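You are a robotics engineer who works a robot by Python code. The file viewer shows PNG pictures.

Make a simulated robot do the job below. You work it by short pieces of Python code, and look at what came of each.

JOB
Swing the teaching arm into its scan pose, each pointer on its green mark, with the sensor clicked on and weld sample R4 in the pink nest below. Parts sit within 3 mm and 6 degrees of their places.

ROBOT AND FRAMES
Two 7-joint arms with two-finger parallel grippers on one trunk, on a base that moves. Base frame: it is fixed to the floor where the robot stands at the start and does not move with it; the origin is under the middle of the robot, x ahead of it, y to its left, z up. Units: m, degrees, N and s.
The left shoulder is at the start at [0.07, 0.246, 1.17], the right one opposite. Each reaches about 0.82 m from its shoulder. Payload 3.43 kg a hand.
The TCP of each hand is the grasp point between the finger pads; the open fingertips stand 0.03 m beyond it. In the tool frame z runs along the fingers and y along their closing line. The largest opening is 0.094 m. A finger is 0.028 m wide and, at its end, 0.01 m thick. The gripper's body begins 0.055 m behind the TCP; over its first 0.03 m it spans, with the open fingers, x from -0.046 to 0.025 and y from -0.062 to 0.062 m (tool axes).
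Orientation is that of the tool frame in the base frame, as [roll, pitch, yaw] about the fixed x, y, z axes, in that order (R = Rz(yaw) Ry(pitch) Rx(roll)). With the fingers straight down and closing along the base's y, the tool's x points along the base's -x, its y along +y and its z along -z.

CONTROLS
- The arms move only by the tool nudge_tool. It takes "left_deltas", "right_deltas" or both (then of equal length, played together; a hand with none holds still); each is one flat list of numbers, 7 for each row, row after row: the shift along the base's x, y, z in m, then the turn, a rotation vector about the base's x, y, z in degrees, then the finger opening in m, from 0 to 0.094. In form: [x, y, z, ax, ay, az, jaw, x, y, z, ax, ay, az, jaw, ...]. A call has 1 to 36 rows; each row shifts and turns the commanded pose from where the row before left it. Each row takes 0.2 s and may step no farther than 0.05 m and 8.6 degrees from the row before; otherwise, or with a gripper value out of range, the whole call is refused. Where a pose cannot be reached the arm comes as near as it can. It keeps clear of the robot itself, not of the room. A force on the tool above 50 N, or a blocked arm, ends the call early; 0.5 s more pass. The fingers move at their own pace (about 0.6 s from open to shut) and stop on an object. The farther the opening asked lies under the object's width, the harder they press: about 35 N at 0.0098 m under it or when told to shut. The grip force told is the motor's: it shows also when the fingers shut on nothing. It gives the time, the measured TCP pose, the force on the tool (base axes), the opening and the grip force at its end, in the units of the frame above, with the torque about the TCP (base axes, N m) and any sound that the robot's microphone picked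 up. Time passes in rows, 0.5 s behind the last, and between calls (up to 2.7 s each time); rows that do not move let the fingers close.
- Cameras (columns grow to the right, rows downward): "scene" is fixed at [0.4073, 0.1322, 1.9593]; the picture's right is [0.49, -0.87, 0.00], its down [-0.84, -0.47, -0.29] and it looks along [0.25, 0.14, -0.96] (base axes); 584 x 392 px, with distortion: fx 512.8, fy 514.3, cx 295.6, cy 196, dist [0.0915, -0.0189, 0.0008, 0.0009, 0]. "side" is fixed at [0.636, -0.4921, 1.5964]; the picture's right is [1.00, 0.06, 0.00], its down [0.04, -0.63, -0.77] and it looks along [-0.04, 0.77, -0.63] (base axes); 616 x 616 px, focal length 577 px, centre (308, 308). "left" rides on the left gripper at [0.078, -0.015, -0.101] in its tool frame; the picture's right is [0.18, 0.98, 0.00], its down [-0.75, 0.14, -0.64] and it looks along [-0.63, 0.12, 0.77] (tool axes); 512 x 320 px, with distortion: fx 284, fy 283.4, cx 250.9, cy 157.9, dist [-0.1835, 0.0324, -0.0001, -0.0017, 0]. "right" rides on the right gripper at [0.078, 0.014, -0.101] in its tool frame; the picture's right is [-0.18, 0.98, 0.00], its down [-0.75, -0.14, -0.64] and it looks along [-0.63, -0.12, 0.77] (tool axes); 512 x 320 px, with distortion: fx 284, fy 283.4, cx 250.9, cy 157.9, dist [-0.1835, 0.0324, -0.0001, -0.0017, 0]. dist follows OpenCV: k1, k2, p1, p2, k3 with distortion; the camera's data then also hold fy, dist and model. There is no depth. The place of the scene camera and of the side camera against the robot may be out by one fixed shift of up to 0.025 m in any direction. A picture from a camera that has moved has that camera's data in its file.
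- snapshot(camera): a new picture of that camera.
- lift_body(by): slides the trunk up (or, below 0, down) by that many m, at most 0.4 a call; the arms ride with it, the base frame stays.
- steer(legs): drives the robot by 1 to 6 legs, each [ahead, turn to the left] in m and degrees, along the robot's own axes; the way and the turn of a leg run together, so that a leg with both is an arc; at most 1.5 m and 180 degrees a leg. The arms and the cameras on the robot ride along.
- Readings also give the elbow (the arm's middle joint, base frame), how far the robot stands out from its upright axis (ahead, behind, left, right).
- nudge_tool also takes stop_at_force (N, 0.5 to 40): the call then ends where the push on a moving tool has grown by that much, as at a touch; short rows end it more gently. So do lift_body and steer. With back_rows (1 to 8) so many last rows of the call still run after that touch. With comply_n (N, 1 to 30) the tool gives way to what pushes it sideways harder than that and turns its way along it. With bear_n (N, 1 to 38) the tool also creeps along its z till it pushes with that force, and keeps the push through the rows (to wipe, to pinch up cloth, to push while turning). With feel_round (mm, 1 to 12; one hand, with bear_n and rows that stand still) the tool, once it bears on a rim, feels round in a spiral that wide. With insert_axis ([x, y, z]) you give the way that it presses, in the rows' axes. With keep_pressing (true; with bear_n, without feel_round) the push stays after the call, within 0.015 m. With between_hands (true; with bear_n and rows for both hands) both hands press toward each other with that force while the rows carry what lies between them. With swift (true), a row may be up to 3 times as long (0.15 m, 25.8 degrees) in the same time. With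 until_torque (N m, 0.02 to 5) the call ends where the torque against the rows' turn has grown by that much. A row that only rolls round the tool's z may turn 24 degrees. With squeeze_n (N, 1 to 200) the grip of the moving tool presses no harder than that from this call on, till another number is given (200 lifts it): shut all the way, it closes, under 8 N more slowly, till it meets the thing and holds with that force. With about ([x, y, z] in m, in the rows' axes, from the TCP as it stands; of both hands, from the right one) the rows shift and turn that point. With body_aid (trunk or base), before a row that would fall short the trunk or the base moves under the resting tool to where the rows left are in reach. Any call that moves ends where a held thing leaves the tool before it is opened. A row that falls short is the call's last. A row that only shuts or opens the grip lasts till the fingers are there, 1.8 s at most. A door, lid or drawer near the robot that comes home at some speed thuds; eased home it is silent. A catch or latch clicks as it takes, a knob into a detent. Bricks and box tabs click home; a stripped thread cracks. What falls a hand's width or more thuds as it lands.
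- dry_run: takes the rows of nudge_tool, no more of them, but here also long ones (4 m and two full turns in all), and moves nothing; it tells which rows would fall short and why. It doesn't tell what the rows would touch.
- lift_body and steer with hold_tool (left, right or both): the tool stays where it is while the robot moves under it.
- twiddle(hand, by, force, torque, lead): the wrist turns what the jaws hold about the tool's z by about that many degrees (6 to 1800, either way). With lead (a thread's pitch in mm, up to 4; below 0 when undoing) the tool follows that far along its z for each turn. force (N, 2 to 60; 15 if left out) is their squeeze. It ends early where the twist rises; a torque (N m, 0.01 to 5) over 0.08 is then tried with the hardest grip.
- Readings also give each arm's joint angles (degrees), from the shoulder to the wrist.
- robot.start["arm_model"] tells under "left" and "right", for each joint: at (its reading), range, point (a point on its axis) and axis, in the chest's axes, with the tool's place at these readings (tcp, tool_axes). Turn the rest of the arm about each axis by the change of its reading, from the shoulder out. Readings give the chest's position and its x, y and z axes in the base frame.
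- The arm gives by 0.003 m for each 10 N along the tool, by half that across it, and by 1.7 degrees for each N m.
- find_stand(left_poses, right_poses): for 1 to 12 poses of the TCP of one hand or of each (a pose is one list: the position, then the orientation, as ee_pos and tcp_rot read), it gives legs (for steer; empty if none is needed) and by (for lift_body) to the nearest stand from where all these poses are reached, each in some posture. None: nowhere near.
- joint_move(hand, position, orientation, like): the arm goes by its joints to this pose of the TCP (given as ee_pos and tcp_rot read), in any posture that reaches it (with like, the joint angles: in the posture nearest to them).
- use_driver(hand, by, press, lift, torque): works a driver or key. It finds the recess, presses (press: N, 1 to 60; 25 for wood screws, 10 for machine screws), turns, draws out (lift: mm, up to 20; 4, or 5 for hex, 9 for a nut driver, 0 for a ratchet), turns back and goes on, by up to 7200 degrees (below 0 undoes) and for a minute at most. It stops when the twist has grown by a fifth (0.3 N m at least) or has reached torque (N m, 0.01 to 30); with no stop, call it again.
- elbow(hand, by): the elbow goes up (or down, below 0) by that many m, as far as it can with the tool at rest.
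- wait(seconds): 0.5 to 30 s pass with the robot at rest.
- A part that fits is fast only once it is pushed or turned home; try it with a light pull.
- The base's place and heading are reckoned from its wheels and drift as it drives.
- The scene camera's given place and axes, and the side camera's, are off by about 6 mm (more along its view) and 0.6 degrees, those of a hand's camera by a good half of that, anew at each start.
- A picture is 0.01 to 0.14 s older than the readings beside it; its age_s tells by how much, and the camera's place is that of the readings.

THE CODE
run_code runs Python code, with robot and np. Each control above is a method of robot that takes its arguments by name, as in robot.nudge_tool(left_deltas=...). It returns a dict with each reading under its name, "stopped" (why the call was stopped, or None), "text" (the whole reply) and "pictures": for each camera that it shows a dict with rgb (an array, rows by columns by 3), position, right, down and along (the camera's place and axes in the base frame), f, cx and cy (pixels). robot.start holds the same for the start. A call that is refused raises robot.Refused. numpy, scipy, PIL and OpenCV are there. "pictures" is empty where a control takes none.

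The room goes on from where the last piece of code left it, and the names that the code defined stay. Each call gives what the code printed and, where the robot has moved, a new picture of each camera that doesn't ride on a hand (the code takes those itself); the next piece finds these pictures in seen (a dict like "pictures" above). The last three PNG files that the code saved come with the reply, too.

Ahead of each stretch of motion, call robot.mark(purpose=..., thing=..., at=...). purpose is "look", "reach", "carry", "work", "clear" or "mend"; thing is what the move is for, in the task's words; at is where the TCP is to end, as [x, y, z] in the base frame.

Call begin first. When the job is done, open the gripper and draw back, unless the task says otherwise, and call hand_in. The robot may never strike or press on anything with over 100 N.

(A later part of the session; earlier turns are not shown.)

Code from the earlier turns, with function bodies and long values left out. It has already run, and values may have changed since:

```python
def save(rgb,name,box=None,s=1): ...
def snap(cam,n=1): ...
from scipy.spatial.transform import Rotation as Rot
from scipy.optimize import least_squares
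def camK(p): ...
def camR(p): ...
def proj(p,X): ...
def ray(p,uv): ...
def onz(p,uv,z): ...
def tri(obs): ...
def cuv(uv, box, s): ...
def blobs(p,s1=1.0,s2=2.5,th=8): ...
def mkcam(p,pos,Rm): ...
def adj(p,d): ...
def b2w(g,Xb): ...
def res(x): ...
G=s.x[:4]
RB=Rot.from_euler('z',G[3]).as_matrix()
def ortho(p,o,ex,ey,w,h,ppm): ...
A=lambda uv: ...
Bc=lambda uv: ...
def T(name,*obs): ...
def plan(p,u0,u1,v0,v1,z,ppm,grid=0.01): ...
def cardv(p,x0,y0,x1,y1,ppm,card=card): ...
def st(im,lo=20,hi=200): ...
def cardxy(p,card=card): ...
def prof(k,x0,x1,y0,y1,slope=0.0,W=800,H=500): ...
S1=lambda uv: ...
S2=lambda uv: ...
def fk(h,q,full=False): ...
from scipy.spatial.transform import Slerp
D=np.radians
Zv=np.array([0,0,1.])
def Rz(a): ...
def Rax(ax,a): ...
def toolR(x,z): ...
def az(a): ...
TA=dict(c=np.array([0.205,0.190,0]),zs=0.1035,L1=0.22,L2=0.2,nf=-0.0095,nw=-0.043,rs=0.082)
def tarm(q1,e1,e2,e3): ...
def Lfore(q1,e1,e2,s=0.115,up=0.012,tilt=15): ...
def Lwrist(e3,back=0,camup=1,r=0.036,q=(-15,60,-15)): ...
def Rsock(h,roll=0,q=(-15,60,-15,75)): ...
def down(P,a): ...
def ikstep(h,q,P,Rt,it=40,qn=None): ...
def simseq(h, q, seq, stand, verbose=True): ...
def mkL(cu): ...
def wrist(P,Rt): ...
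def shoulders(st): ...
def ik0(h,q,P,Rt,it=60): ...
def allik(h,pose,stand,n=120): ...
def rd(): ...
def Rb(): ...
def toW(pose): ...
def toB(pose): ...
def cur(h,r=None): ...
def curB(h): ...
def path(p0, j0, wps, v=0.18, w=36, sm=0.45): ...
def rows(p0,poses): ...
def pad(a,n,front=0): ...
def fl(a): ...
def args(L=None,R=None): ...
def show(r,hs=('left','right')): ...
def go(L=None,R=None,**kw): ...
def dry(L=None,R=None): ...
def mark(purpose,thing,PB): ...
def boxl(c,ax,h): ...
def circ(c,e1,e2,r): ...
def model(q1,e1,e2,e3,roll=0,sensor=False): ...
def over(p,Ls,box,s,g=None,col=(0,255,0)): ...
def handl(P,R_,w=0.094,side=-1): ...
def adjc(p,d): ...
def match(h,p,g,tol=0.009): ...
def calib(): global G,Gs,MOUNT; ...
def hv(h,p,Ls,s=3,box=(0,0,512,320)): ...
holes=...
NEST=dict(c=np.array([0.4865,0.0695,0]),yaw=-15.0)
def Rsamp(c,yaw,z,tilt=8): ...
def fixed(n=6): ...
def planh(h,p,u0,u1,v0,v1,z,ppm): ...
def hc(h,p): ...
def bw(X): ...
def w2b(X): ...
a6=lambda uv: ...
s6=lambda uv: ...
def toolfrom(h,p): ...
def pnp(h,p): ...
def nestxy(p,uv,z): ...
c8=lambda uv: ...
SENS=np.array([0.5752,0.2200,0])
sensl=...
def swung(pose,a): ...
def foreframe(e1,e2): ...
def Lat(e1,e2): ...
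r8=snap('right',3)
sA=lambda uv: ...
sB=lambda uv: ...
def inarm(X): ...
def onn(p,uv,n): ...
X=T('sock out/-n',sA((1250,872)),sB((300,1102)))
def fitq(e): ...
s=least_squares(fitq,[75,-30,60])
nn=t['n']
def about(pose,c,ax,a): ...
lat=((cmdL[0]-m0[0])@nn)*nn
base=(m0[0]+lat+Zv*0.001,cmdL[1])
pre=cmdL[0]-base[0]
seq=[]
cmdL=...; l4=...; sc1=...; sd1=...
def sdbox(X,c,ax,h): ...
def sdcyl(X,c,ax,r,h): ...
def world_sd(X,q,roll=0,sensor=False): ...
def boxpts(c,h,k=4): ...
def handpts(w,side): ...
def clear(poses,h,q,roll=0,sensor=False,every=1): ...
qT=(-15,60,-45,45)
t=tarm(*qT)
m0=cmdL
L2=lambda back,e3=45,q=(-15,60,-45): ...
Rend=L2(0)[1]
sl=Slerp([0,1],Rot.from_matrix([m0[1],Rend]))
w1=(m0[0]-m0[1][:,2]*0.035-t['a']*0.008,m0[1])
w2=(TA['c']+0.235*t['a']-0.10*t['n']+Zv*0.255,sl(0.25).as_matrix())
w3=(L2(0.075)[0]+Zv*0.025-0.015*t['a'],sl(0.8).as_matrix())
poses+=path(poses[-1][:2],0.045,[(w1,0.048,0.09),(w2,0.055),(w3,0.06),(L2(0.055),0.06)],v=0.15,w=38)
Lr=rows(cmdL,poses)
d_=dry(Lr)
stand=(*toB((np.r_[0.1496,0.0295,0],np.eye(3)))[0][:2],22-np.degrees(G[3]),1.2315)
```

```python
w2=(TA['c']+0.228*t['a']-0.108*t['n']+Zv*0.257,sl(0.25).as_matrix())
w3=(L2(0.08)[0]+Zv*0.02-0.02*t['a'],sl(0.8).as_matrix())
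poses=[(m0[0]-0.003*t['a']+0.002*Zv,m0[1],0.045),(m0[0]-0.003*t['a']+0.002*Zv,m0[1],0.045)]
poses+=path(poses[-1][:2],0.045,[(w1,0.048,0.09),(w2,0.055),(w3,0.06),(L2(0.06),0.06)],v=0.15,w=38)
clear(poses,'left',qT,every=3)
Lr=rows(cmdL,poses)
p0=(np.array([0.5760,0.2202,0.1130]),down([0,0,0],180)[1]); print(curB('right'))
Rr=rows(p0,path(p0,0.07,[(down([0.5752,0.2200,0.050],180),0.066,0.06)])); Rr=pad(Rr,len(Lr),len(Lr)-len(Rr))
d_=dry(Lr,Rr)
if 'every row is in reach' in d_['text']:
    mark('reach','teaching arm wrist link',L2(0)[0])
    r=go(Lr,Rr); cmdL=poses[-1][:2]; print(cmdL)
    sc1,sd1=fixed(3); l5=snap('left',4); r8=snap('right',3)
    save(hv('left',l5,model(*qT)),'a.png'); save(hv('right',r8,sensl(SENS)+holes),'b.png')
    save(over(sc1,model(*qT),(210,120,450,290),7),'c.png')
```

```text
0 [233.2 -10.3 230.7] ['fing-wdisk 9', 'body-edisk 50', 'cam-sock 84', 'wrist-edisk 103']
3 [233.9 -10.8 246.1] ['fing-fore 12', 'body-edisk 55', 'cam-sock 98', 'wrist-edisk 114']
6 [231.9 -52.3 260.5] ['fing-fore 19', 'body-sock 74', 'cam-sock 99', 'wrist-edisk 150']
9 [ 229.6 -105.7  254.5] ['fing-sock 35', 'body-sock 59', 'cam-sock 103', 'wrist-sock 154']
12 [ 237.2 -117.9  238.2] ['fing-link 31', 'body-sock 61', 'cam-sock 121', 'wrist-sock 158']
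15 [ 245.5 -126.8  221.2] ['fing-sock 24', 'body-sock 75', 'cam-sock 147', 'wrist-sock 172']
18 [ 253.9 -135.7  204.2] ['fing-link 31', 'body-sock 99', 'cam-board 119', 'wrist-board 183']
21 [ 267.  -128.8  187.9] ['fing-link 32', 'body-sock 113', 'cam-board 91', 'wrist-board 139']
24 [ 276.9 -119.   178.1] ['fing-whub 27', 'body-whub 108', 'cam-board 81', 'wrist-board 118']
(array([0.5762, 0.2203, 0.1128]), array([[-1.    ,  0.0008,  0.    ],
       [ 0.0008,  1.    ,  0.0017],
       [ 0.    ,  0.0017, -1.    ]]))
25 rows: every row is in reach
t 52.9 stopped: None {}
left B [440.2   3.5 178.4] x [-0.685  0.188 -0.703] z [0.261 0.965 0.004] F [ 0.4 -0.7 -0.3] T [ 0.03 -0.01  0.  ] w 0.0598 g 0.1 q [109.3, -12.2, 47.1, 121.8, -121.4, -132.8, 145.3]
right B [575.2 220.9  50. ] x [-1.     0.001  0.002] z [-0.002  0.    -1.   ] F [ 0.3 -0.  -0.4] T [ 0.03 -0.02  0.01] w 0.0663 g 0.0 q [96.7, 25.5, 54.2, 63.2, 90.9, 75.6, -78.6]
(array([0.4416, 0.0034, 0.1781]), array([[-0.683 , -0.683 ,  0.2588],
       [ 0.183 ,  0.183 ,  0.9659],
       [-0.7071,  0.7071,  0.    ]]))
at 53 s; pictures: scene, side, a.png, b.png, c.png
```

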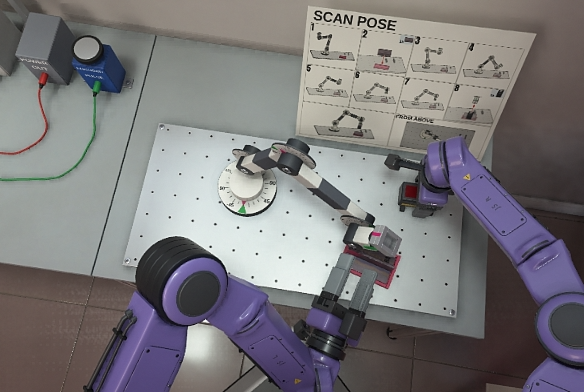

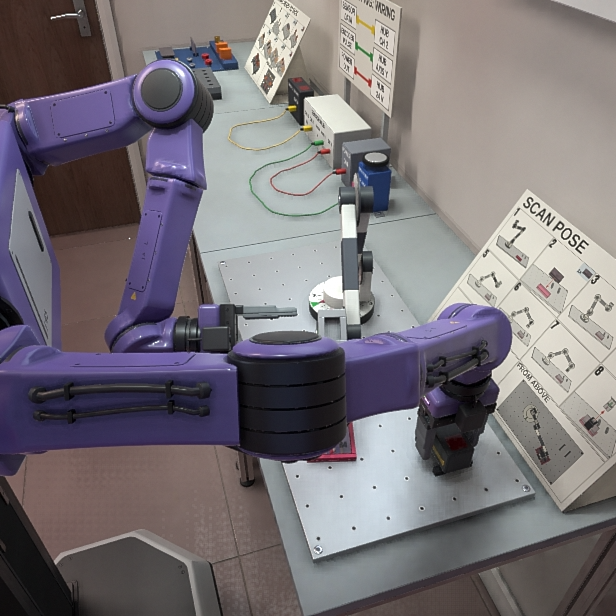

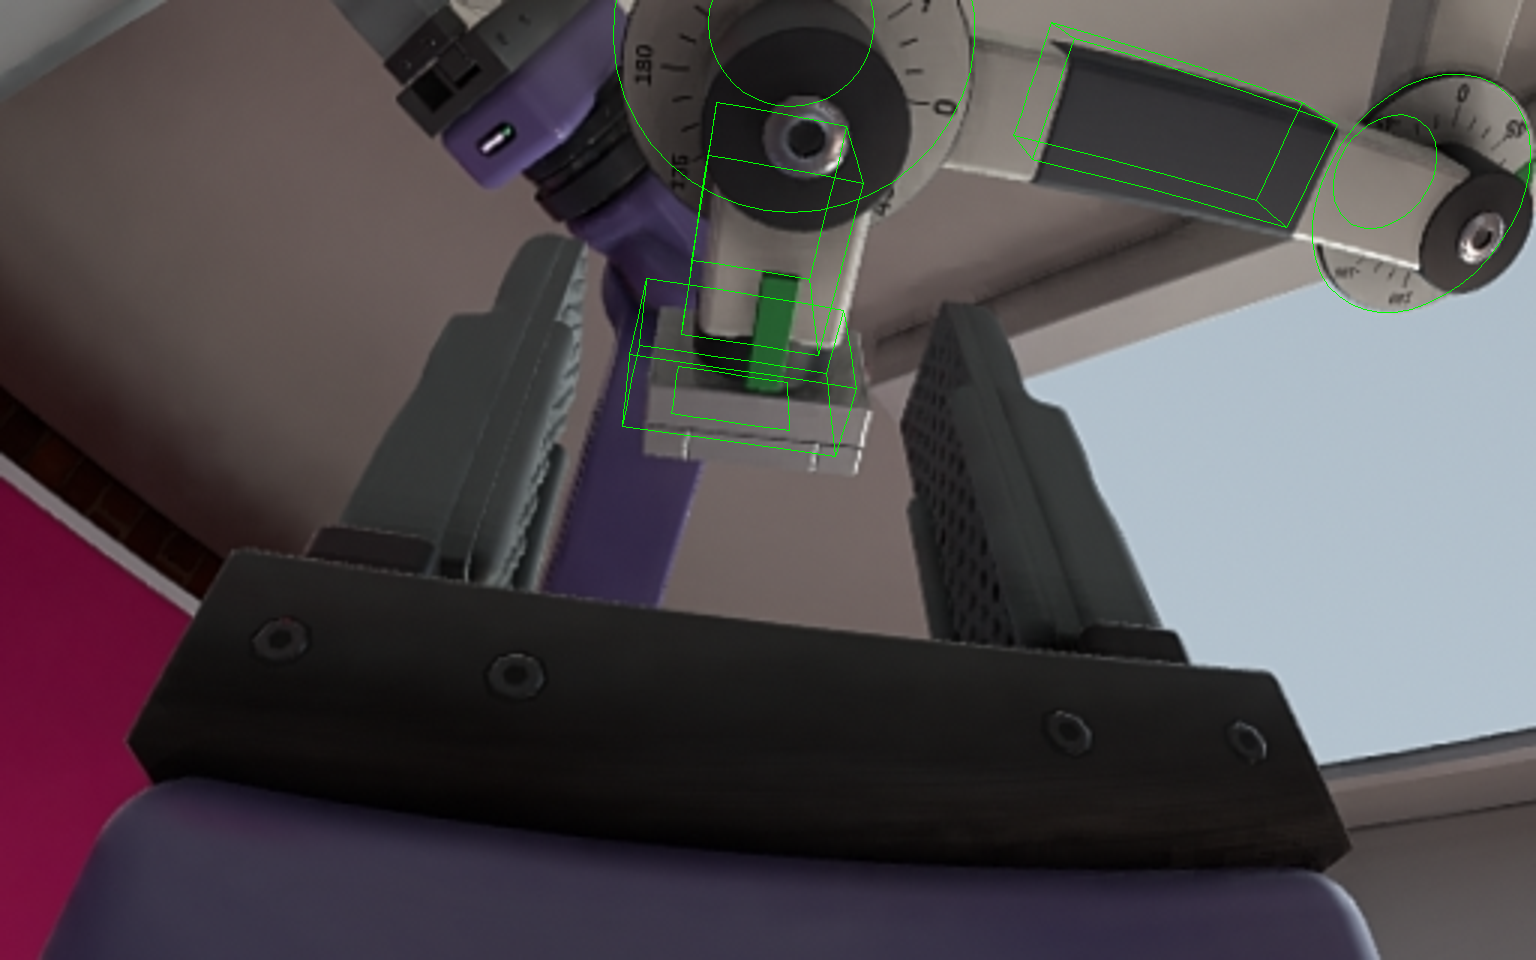

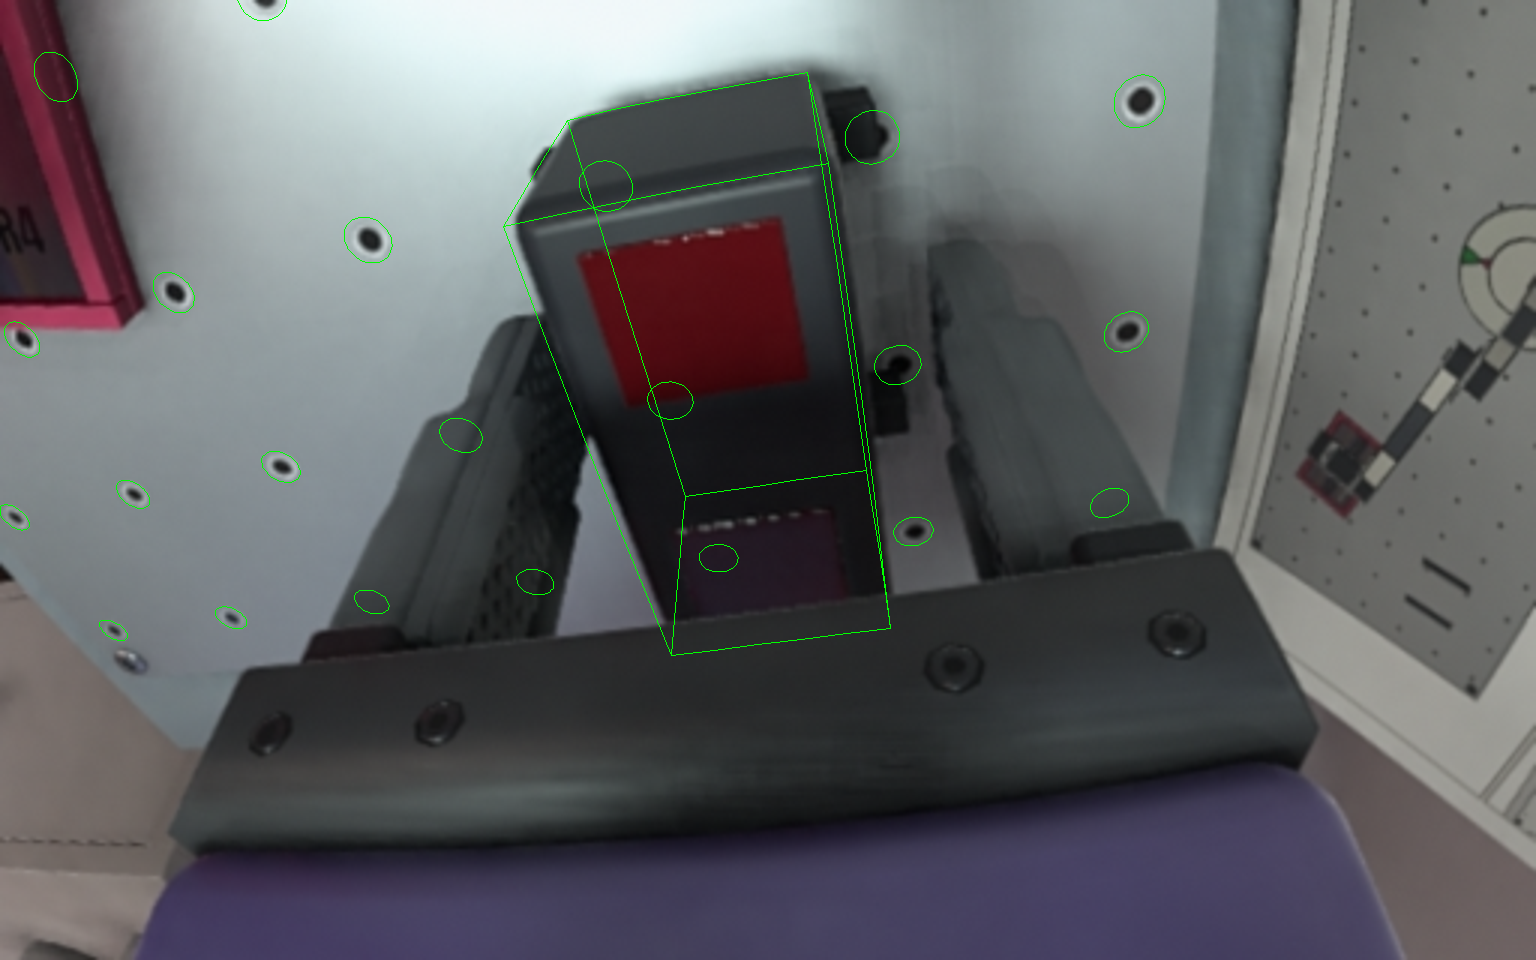

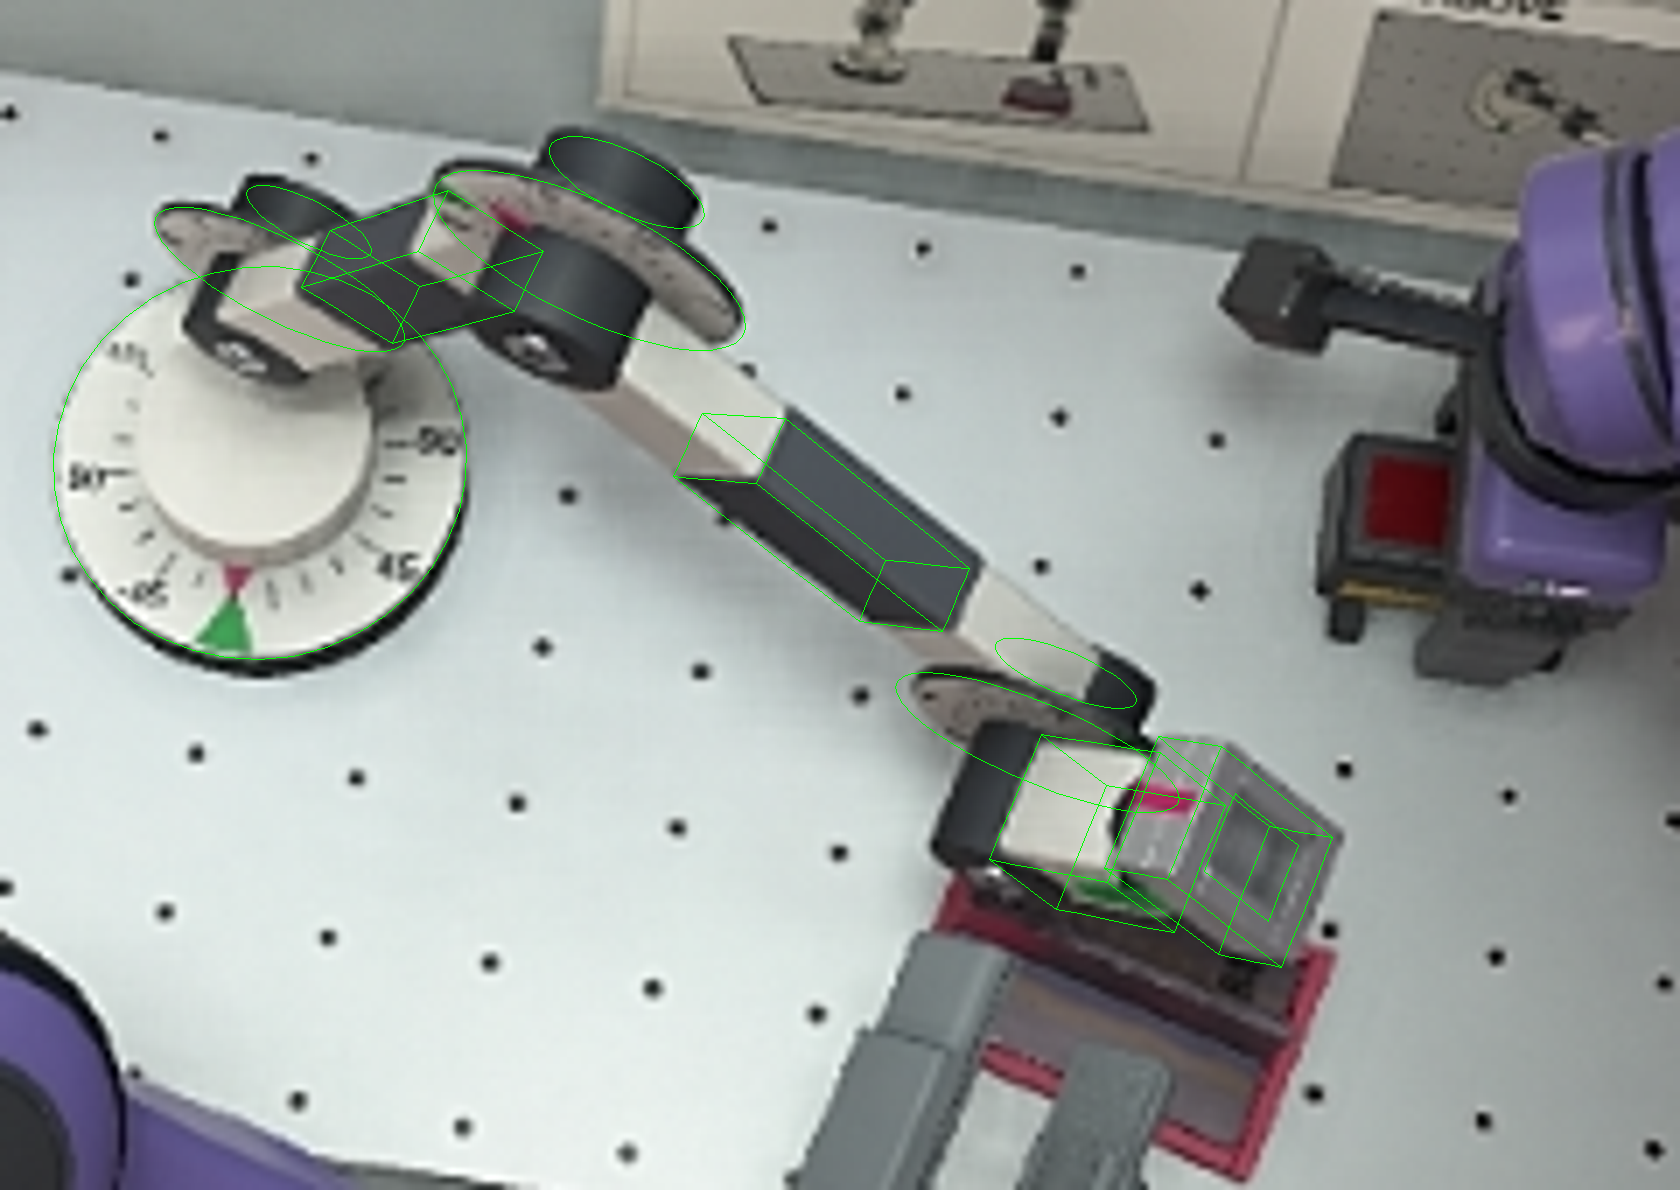

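```python
L5=hc('left',l5); c3=lambda uv:cuv(uv,(0,0),3); c7=lambda uv:cuv(uv,(210,120),7)
for nm,a_,b_ in [('wrist bolt',(806,138),(995,882)),('elbow bolt',(1481,237),(535,350)),('sock out',(643,453),(1285,967))]:
    print(inarm(T(nm,(L5,c3(a_)),(sc1,c7(b_)))))
for nm,uv,n_ in [('wbolt',(806,138),-0.065),('ebolt',(1481,237),-0.024),('s1',(643,453),-0.061),('s2',(858,474),-0.061),('s3',(650,385),-0.061),('s4',(873,410),-0.061),('k1',(699,333),-0.061),('k2',(838,347),-0.061),('hubL',(700,120),-0.063),('hubR',(912,140),-0.063),('hubT',(815,28),-0.063),('hubB',(800,231),-0.063)]:
    X=onn(L5,c3(uv),n_); d=X-t['W']; print(nm,inarm(X),'r %.1f p %.1f'%(d@t['d3']*1000,d@t['p3']*1000))
print(inarm(t['W']),inarm(t['E']),inarm(curB('left')[0]),inarm(toolfrom('left',l5)[0]))
print('shoulder bolt',inarm(onn(sc1,c7((238,355)),0.004)))
save(l5['rgb'],'a.png',(190,0,340,170),8); save(l5['rgb'],'b.png',(420,10,512,120),10)
```

```text
wrist bolt [0.4355 0.0635 0.1597] [array([ 0.2, -0.1]), array([0.1, 0. ])]
[255.4 -62.5 159.7]
elbow bolt [0.3035 0.1417 0.2952] [array([ 0.1, -0. ]), array([ 0.1, -0. ])]
[107.6 -21.2 295.2]
sock out [0.5051 0.0448 0.2006] [array([ 0.2, -0.2]), array([0.1, 0.1])]
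[327.5 -62.6 200.6]
wbolt [255.2 -65.  158.9] r 7.1 p 1.8
ebolt [109.5 -24.  292.5] r -1.4 p 199.3
s1 [328.6 -61.  201.5] r 89.2 p -20.0
s2 [289.8 -61.  236.4] r 86.3 p 32.1
s3 [314.8 -61.  187.2] r 69.3 p -20.3
s4 [277.2 -61.  221.7] r 67.1 p 30.7
k1 [297.7 -61.  182.8] r 54.0 p -11.4
k2 [275.  -61.  202.7] r 52.1 p 18.7
hubL [269.4 -63.  145.7] r 7.9 p -17.6
hubR [239.3 -63.  170.7] r 4.2 p 21.4
hubT [243.2 -63.  143.7] r -12.0 p -0.5
hubB [266.6 -63.  174.5] r 26.3 p 4.8
[251.4  -0.  152.6] [110.   0. 294.] [ 275.5 -119.3  178.4] [ 276.7 -117.2  177.7]
shoulder bolt [ -0.8   4.  105.6]
at 53 s; pictures: a.png, b.png
```

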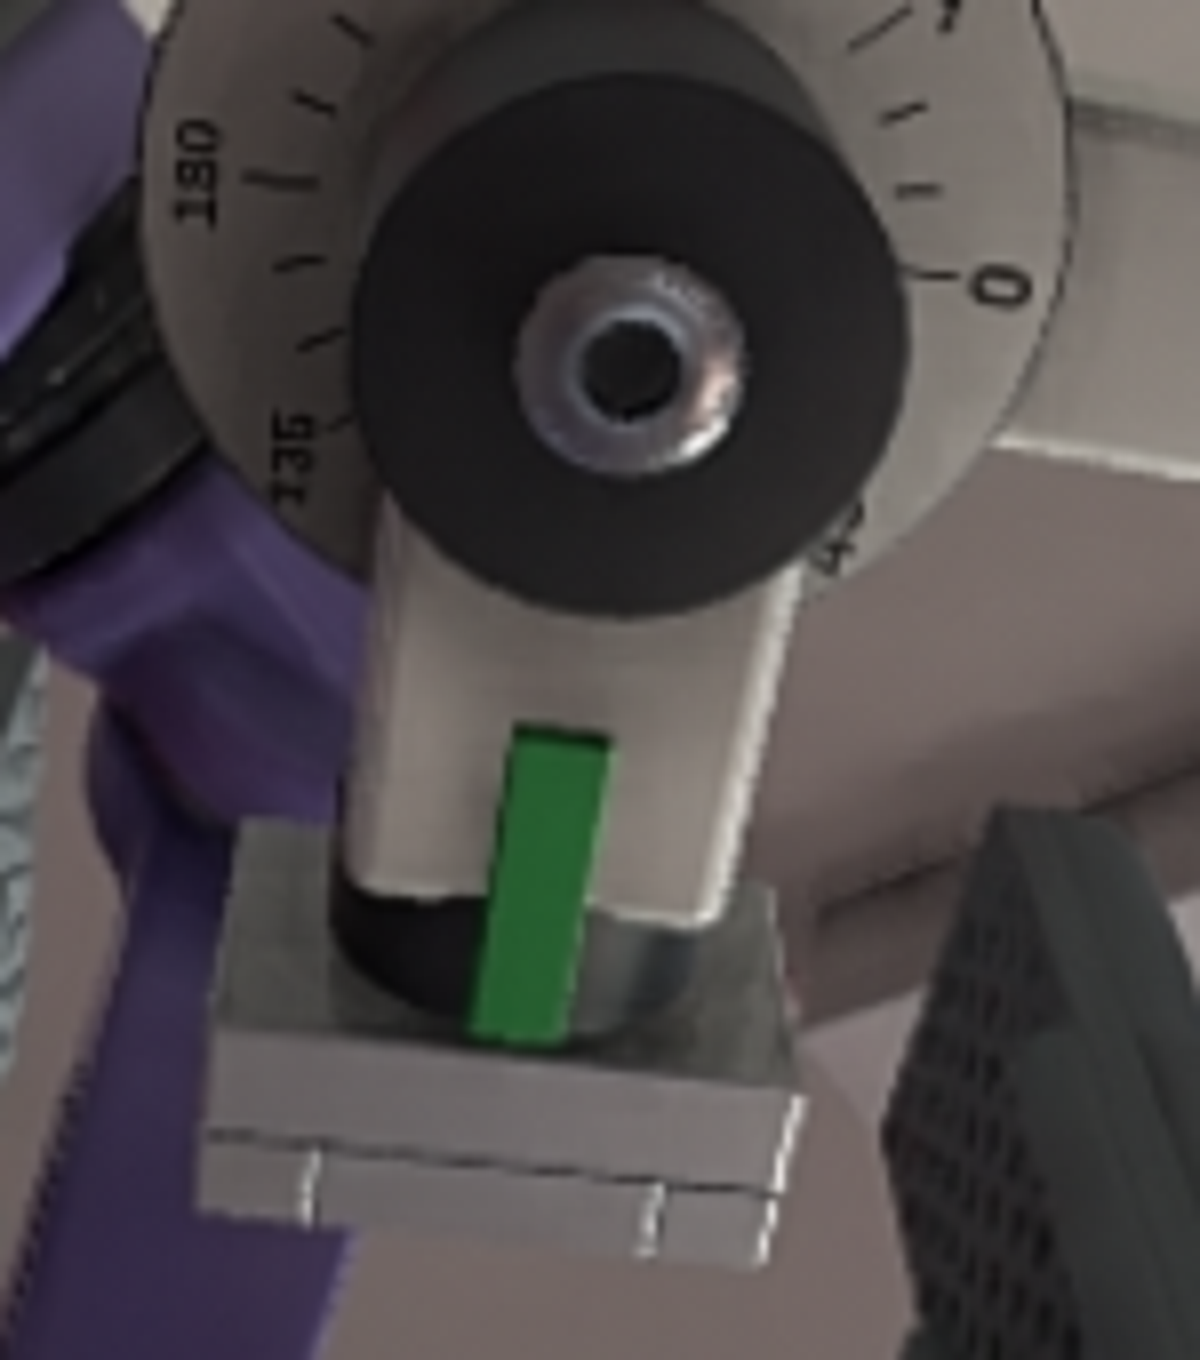

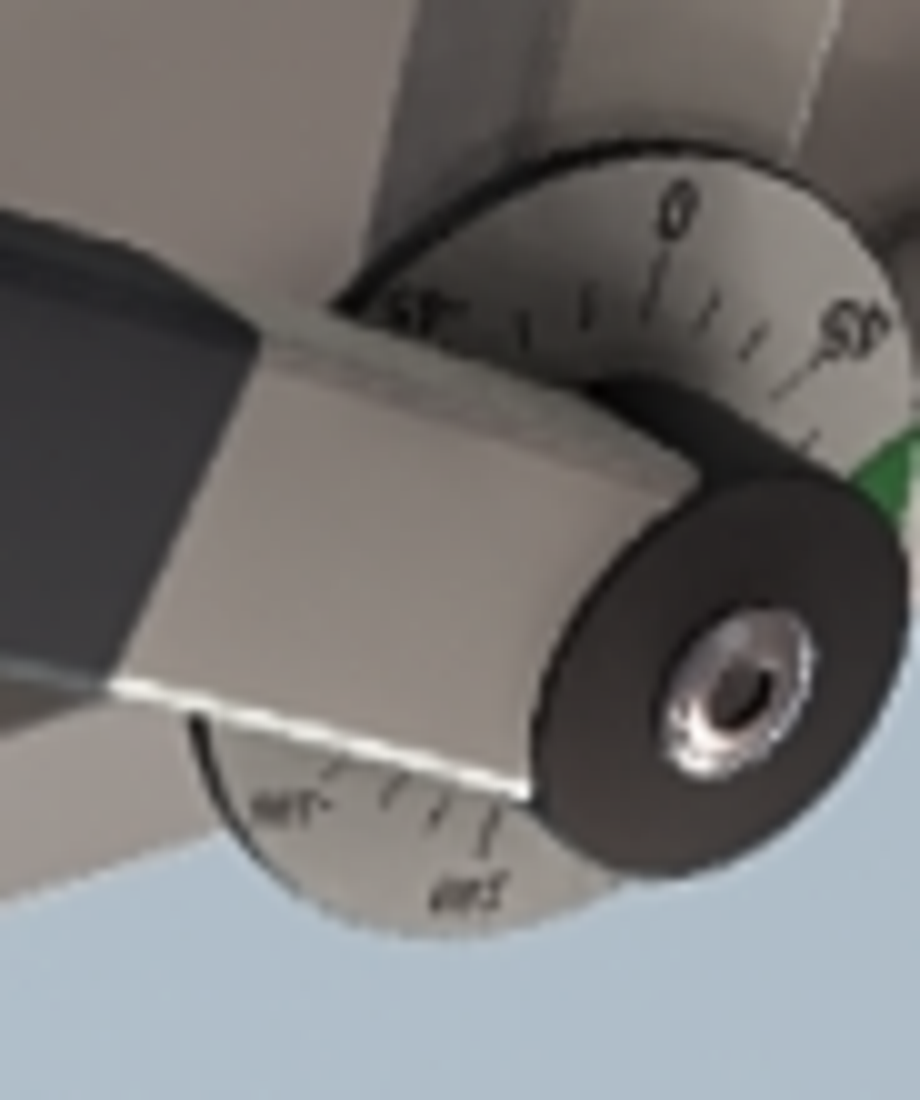

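```python
a_=az(-15); n_=az(75); dE=lambda e: a_*np.cos(D(e))+Zv*np.sin(D(e))
def armpt(a,n,z): return TA['c']+a_*a+n_*n+Zv*z
def Llink(Wa,Wz,e3,back=0,r=0.033): return armpt(Wa,-0.060-back,Wz)+r*dE(e3),toolR(-dE(e3),n_)
tg=Llink(0.2556,0.1593,48)
poses=path(cmdL,0.06,[(Llink(0.2556,0.1593,48,0.04),0.056,0.07),(tg,0.052,0.05)],sm=0.35)
clear(poses,'left',(-15,60.6,-42.5,48),every=2)
Lr=rows(cmdL,poses); Rr=np.array([[0,0,0,0,0,0,0.066]]*(len(Lr)-2)+[[0,0,0,0,0,0,0.05],[0,0,0,0,0,0,0.0]])
d_=dry(Lr,Rr)
if 'every row is in reach' in d_['text']:
    r=go(Lr,Rr); cmdL=tg; print(tg)
    l6=snap('left',3); r9=snap('right',4); sc1,sd1=fixed(3)
    save(hv('left',l6,model(-15,60.6,-42.5,48)),'a.png'); save(hv('right',r9,sensl(SENS)+holes),'b.png')
    save(over(sc1,model(-15,60.6,-42.5,48),(320,190,430,300),10),'c.png')
```

```text
0 [ 277.  -115.6  179.1] ['fing-whub 22', 'body-whub 105', 'cam-board 82', 'wrist-board 119']
2 [277.6 -96.4 183.5] ['fing-whub 9', 'body-whub 86', 'cam-board 84', 'wrist-board 124']
4 [277.7 -78.1 183.8] ['fing-link 8', 'body-whub 68', 'cam-board 85', 'wrist-board 124']
6 [277.7 -62.5 183.8] ['fing-whub 7', 'body-whub 52', 'cam-samp 83', 'wrist-board 124']
7 [277.7 -60.  183.8] ['fing-wdisk 5', 'body-whub 50', 'cam-samp 81', 'wrist-board 124']
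8 rows: every row is in reach
t 55.1 stopped: None {}
left B [457.3  60.1 183.2] x [-0.65   0.181 -0.738] z [0.261 0.965 0.007] F [ 1.1 -0.3  0.1] T [-0.02  0.01  0.01] w 0.0528 g 0.2 q [112.0, -12.3, 45.7, 113.1, -130.6, -115.8, 138.8]
right B [575.3 220.9  50.1] x [-1.     0.003  0.003] z [-0.003  0.003 -1.   ] F [-0.6 -0.4  0.5] T [ 0.03 -0.01 -0.02] w 0.0458 g 35.2 q [96.7, 25.5, 54.2, 63.3, 90.9, 75.6, -78.6]
(array([0.4577, 0.0602, 0.1838]), array([[-0.6463, -0.7178,  0.2588],
       [ 0.1732,  0.1923,  0.9659],
       [-0.7431,  0.6691,  0.    ]]))
at 55 s; pictures: scene, side, a.png, b.png, c.png
```

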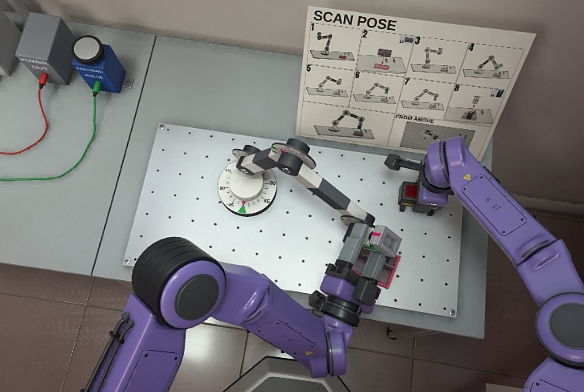

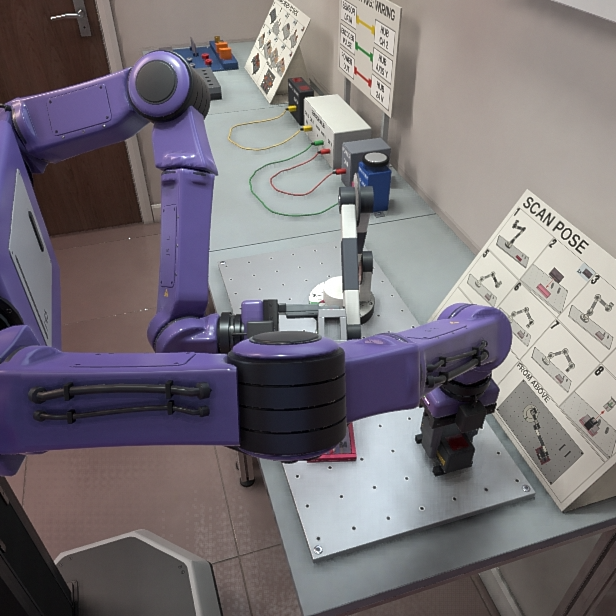

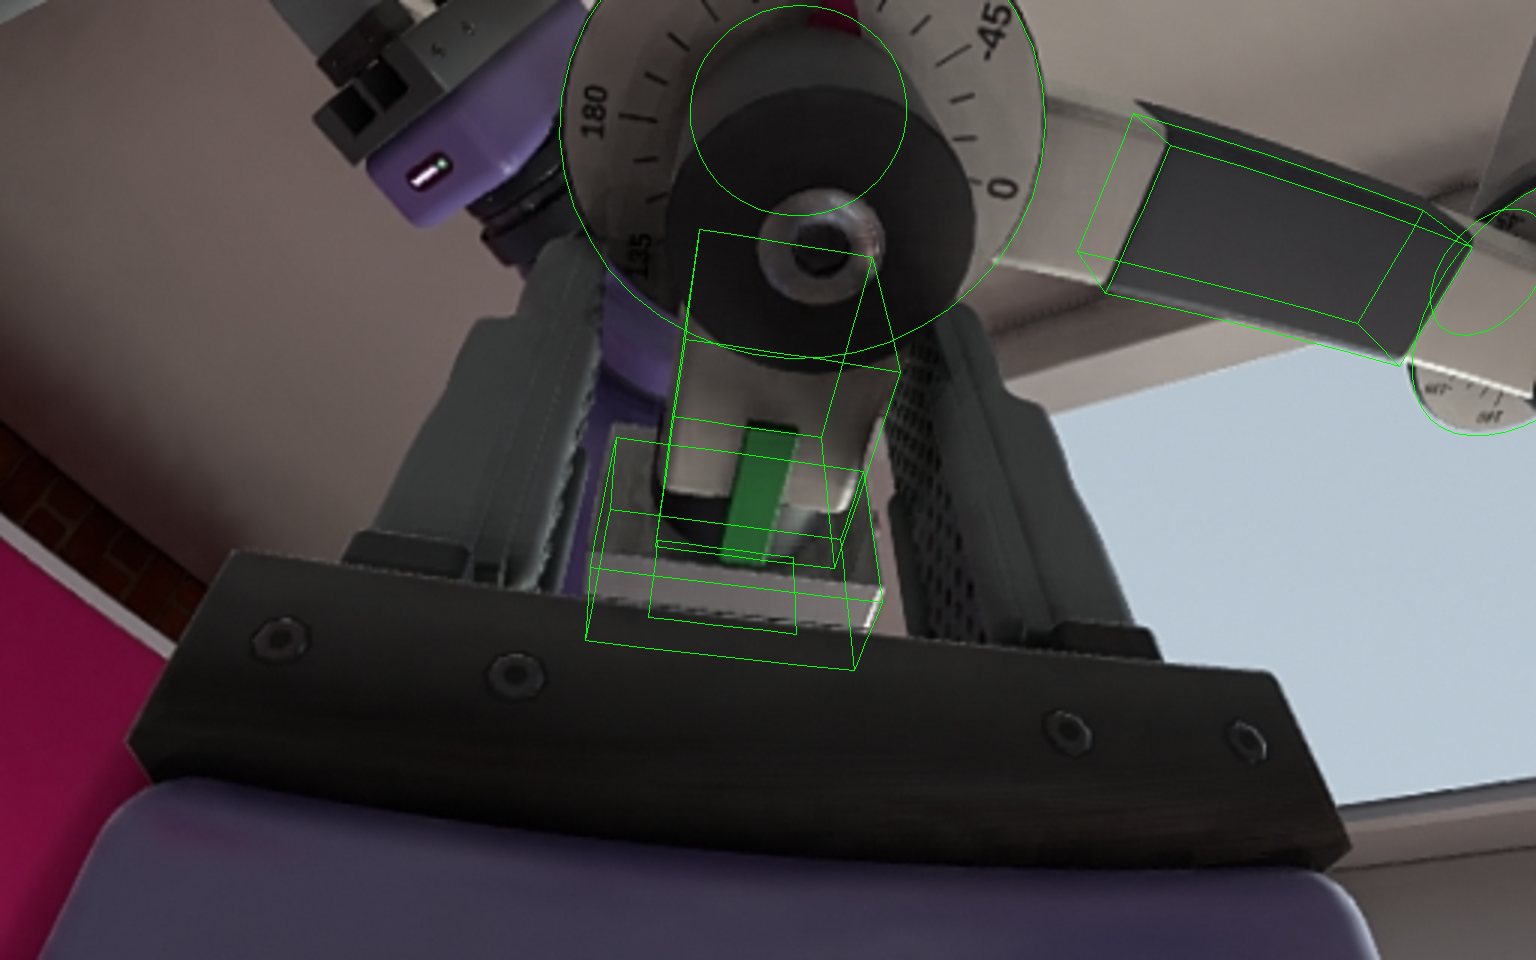

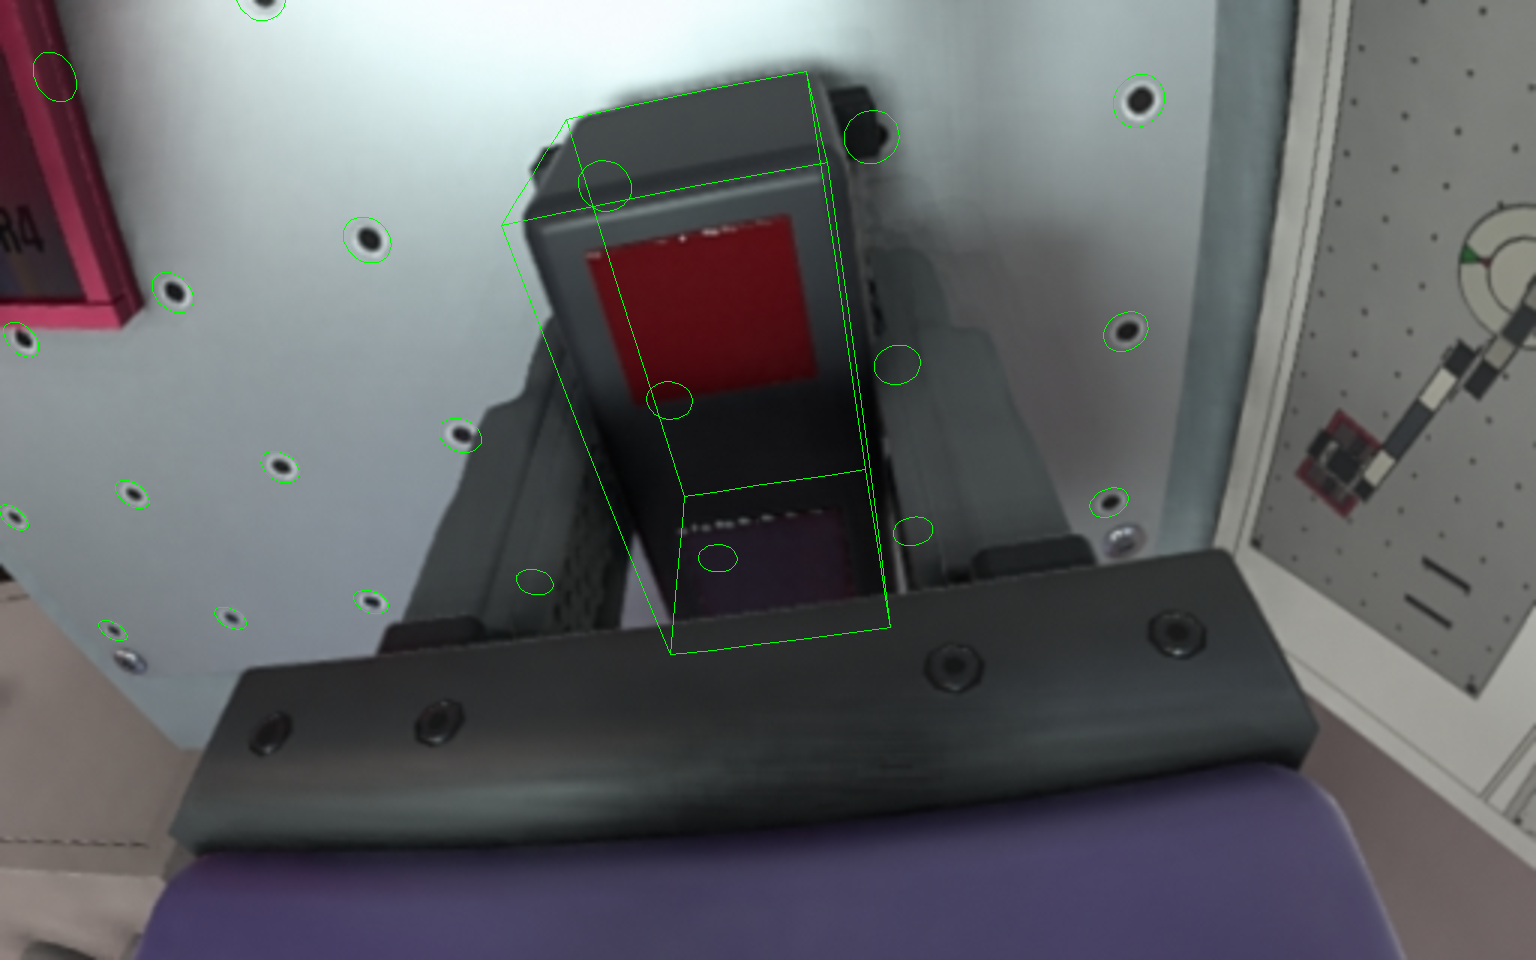

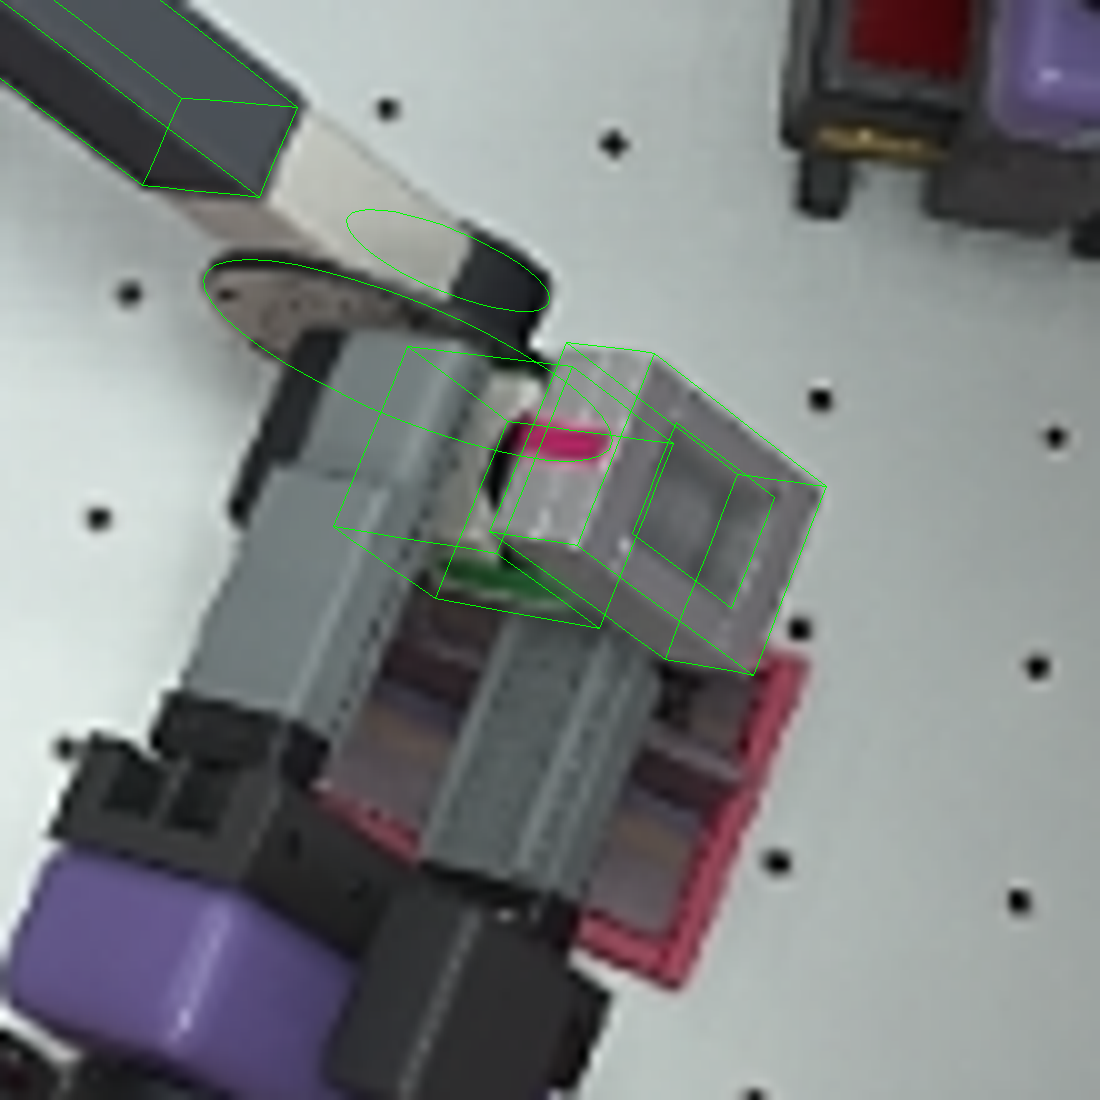

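```python
TA['zs']=0.104
r=go(np.array([[0,0,0,0,0,0,0.04],[0,0,0,0,0,0,0.0]]))
if 0.028<r['left_width']<0.04:
    l7=snap('left',2)
    seq=[]
    for s_ in [0.02,0.06,0.13,0.21,0.29,0.37,0.45,0.53,0.61,0.69,0.77,0.85,0.92,0.97,1.0]:
        e1=60.6-0.9*min(1,s_*3); e2=-42.5+(28.2)*s_; tt=tarm(-15,e1,e2,0)
        W=tt['W']+(1-s_)*(armpt(0.2556,0,0.1593)-tarm(-15,60.6,-42.5,0)['W'])
        seq.append(Llink((W-TA['c'])@a_,W[2],48+27.3*s_)+(0,))
    Lr=rows(cmdL,seq); Rr=np.array([[0,0,z,0,0,0,0] for z in(0.003,0.007,0.008,0.005,0.002)])
    d_=dry(Lr,Rr)
    if 'every row is in reach' in d_['text']:
        mark('work','teaching arm elbow',seq[-1][0])
        r=go(Lr,Rr,stop_at_force=36); cmdL=seq[-1][:2]; print(inarm(cmdL[0]),inarm(curB('left')[0]))
        sc1,sd1=fixed(4); l8=snap('left',3)
        save(over(sd1,model(-15,60,-15,75),(290,170,400,345),8),'a.png')
        save(over(sc1,model(-15,60,-15,75),(210,120,450,290),7),'b.png')
        save(np.vstack([l7['rgb'],l8['rgb']]),'c.png',None,2.2)
```

```text
t 56.1 stopped: None {}
left B [456.9  60.8 183.5] x [-0.654  0.179 -0.735] z [0.258 0.966 0.006] F [-3.2  1.2 -0.5] T [ 0.06  0.11 -0.03] w 0.0363 g 35.0 q [112.1, -12.4, 45.6, 113.0, -130.5, -115.9, 138.6]
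15 rows: every row is in reach
t 61.8 stopped: None {'heard': 'click'}
left B [489.1  53.8 273.2] x [-0.253  0.063 -0.965] z [ 0.252  0.968 -0.003] F [-6.4  2.1 -6.4] T [-0.09  0.16  0.  ] w 0.0365 g 35.5 q [114.8, -4.9, 61.8, 115.4, -127.9, -113.2, 148.4]
right B [575.5 219.4  75.4] x [-1.     0.003  0.002] z [-0.002  0.002 -1.   ] F [ 0.2  0.6 -1.4] T [-0.03 -0.04 -0.02] w 0.0458 g 35.4 q [100.1, 26.9, 54.1, 66.1, 90.6, 77.9, -78.7]
[313.2 -60.  276.5] [309.6 -58.1 273.2]
at 62 s; pictures: scene, side, a.png, b.png, c.png
```

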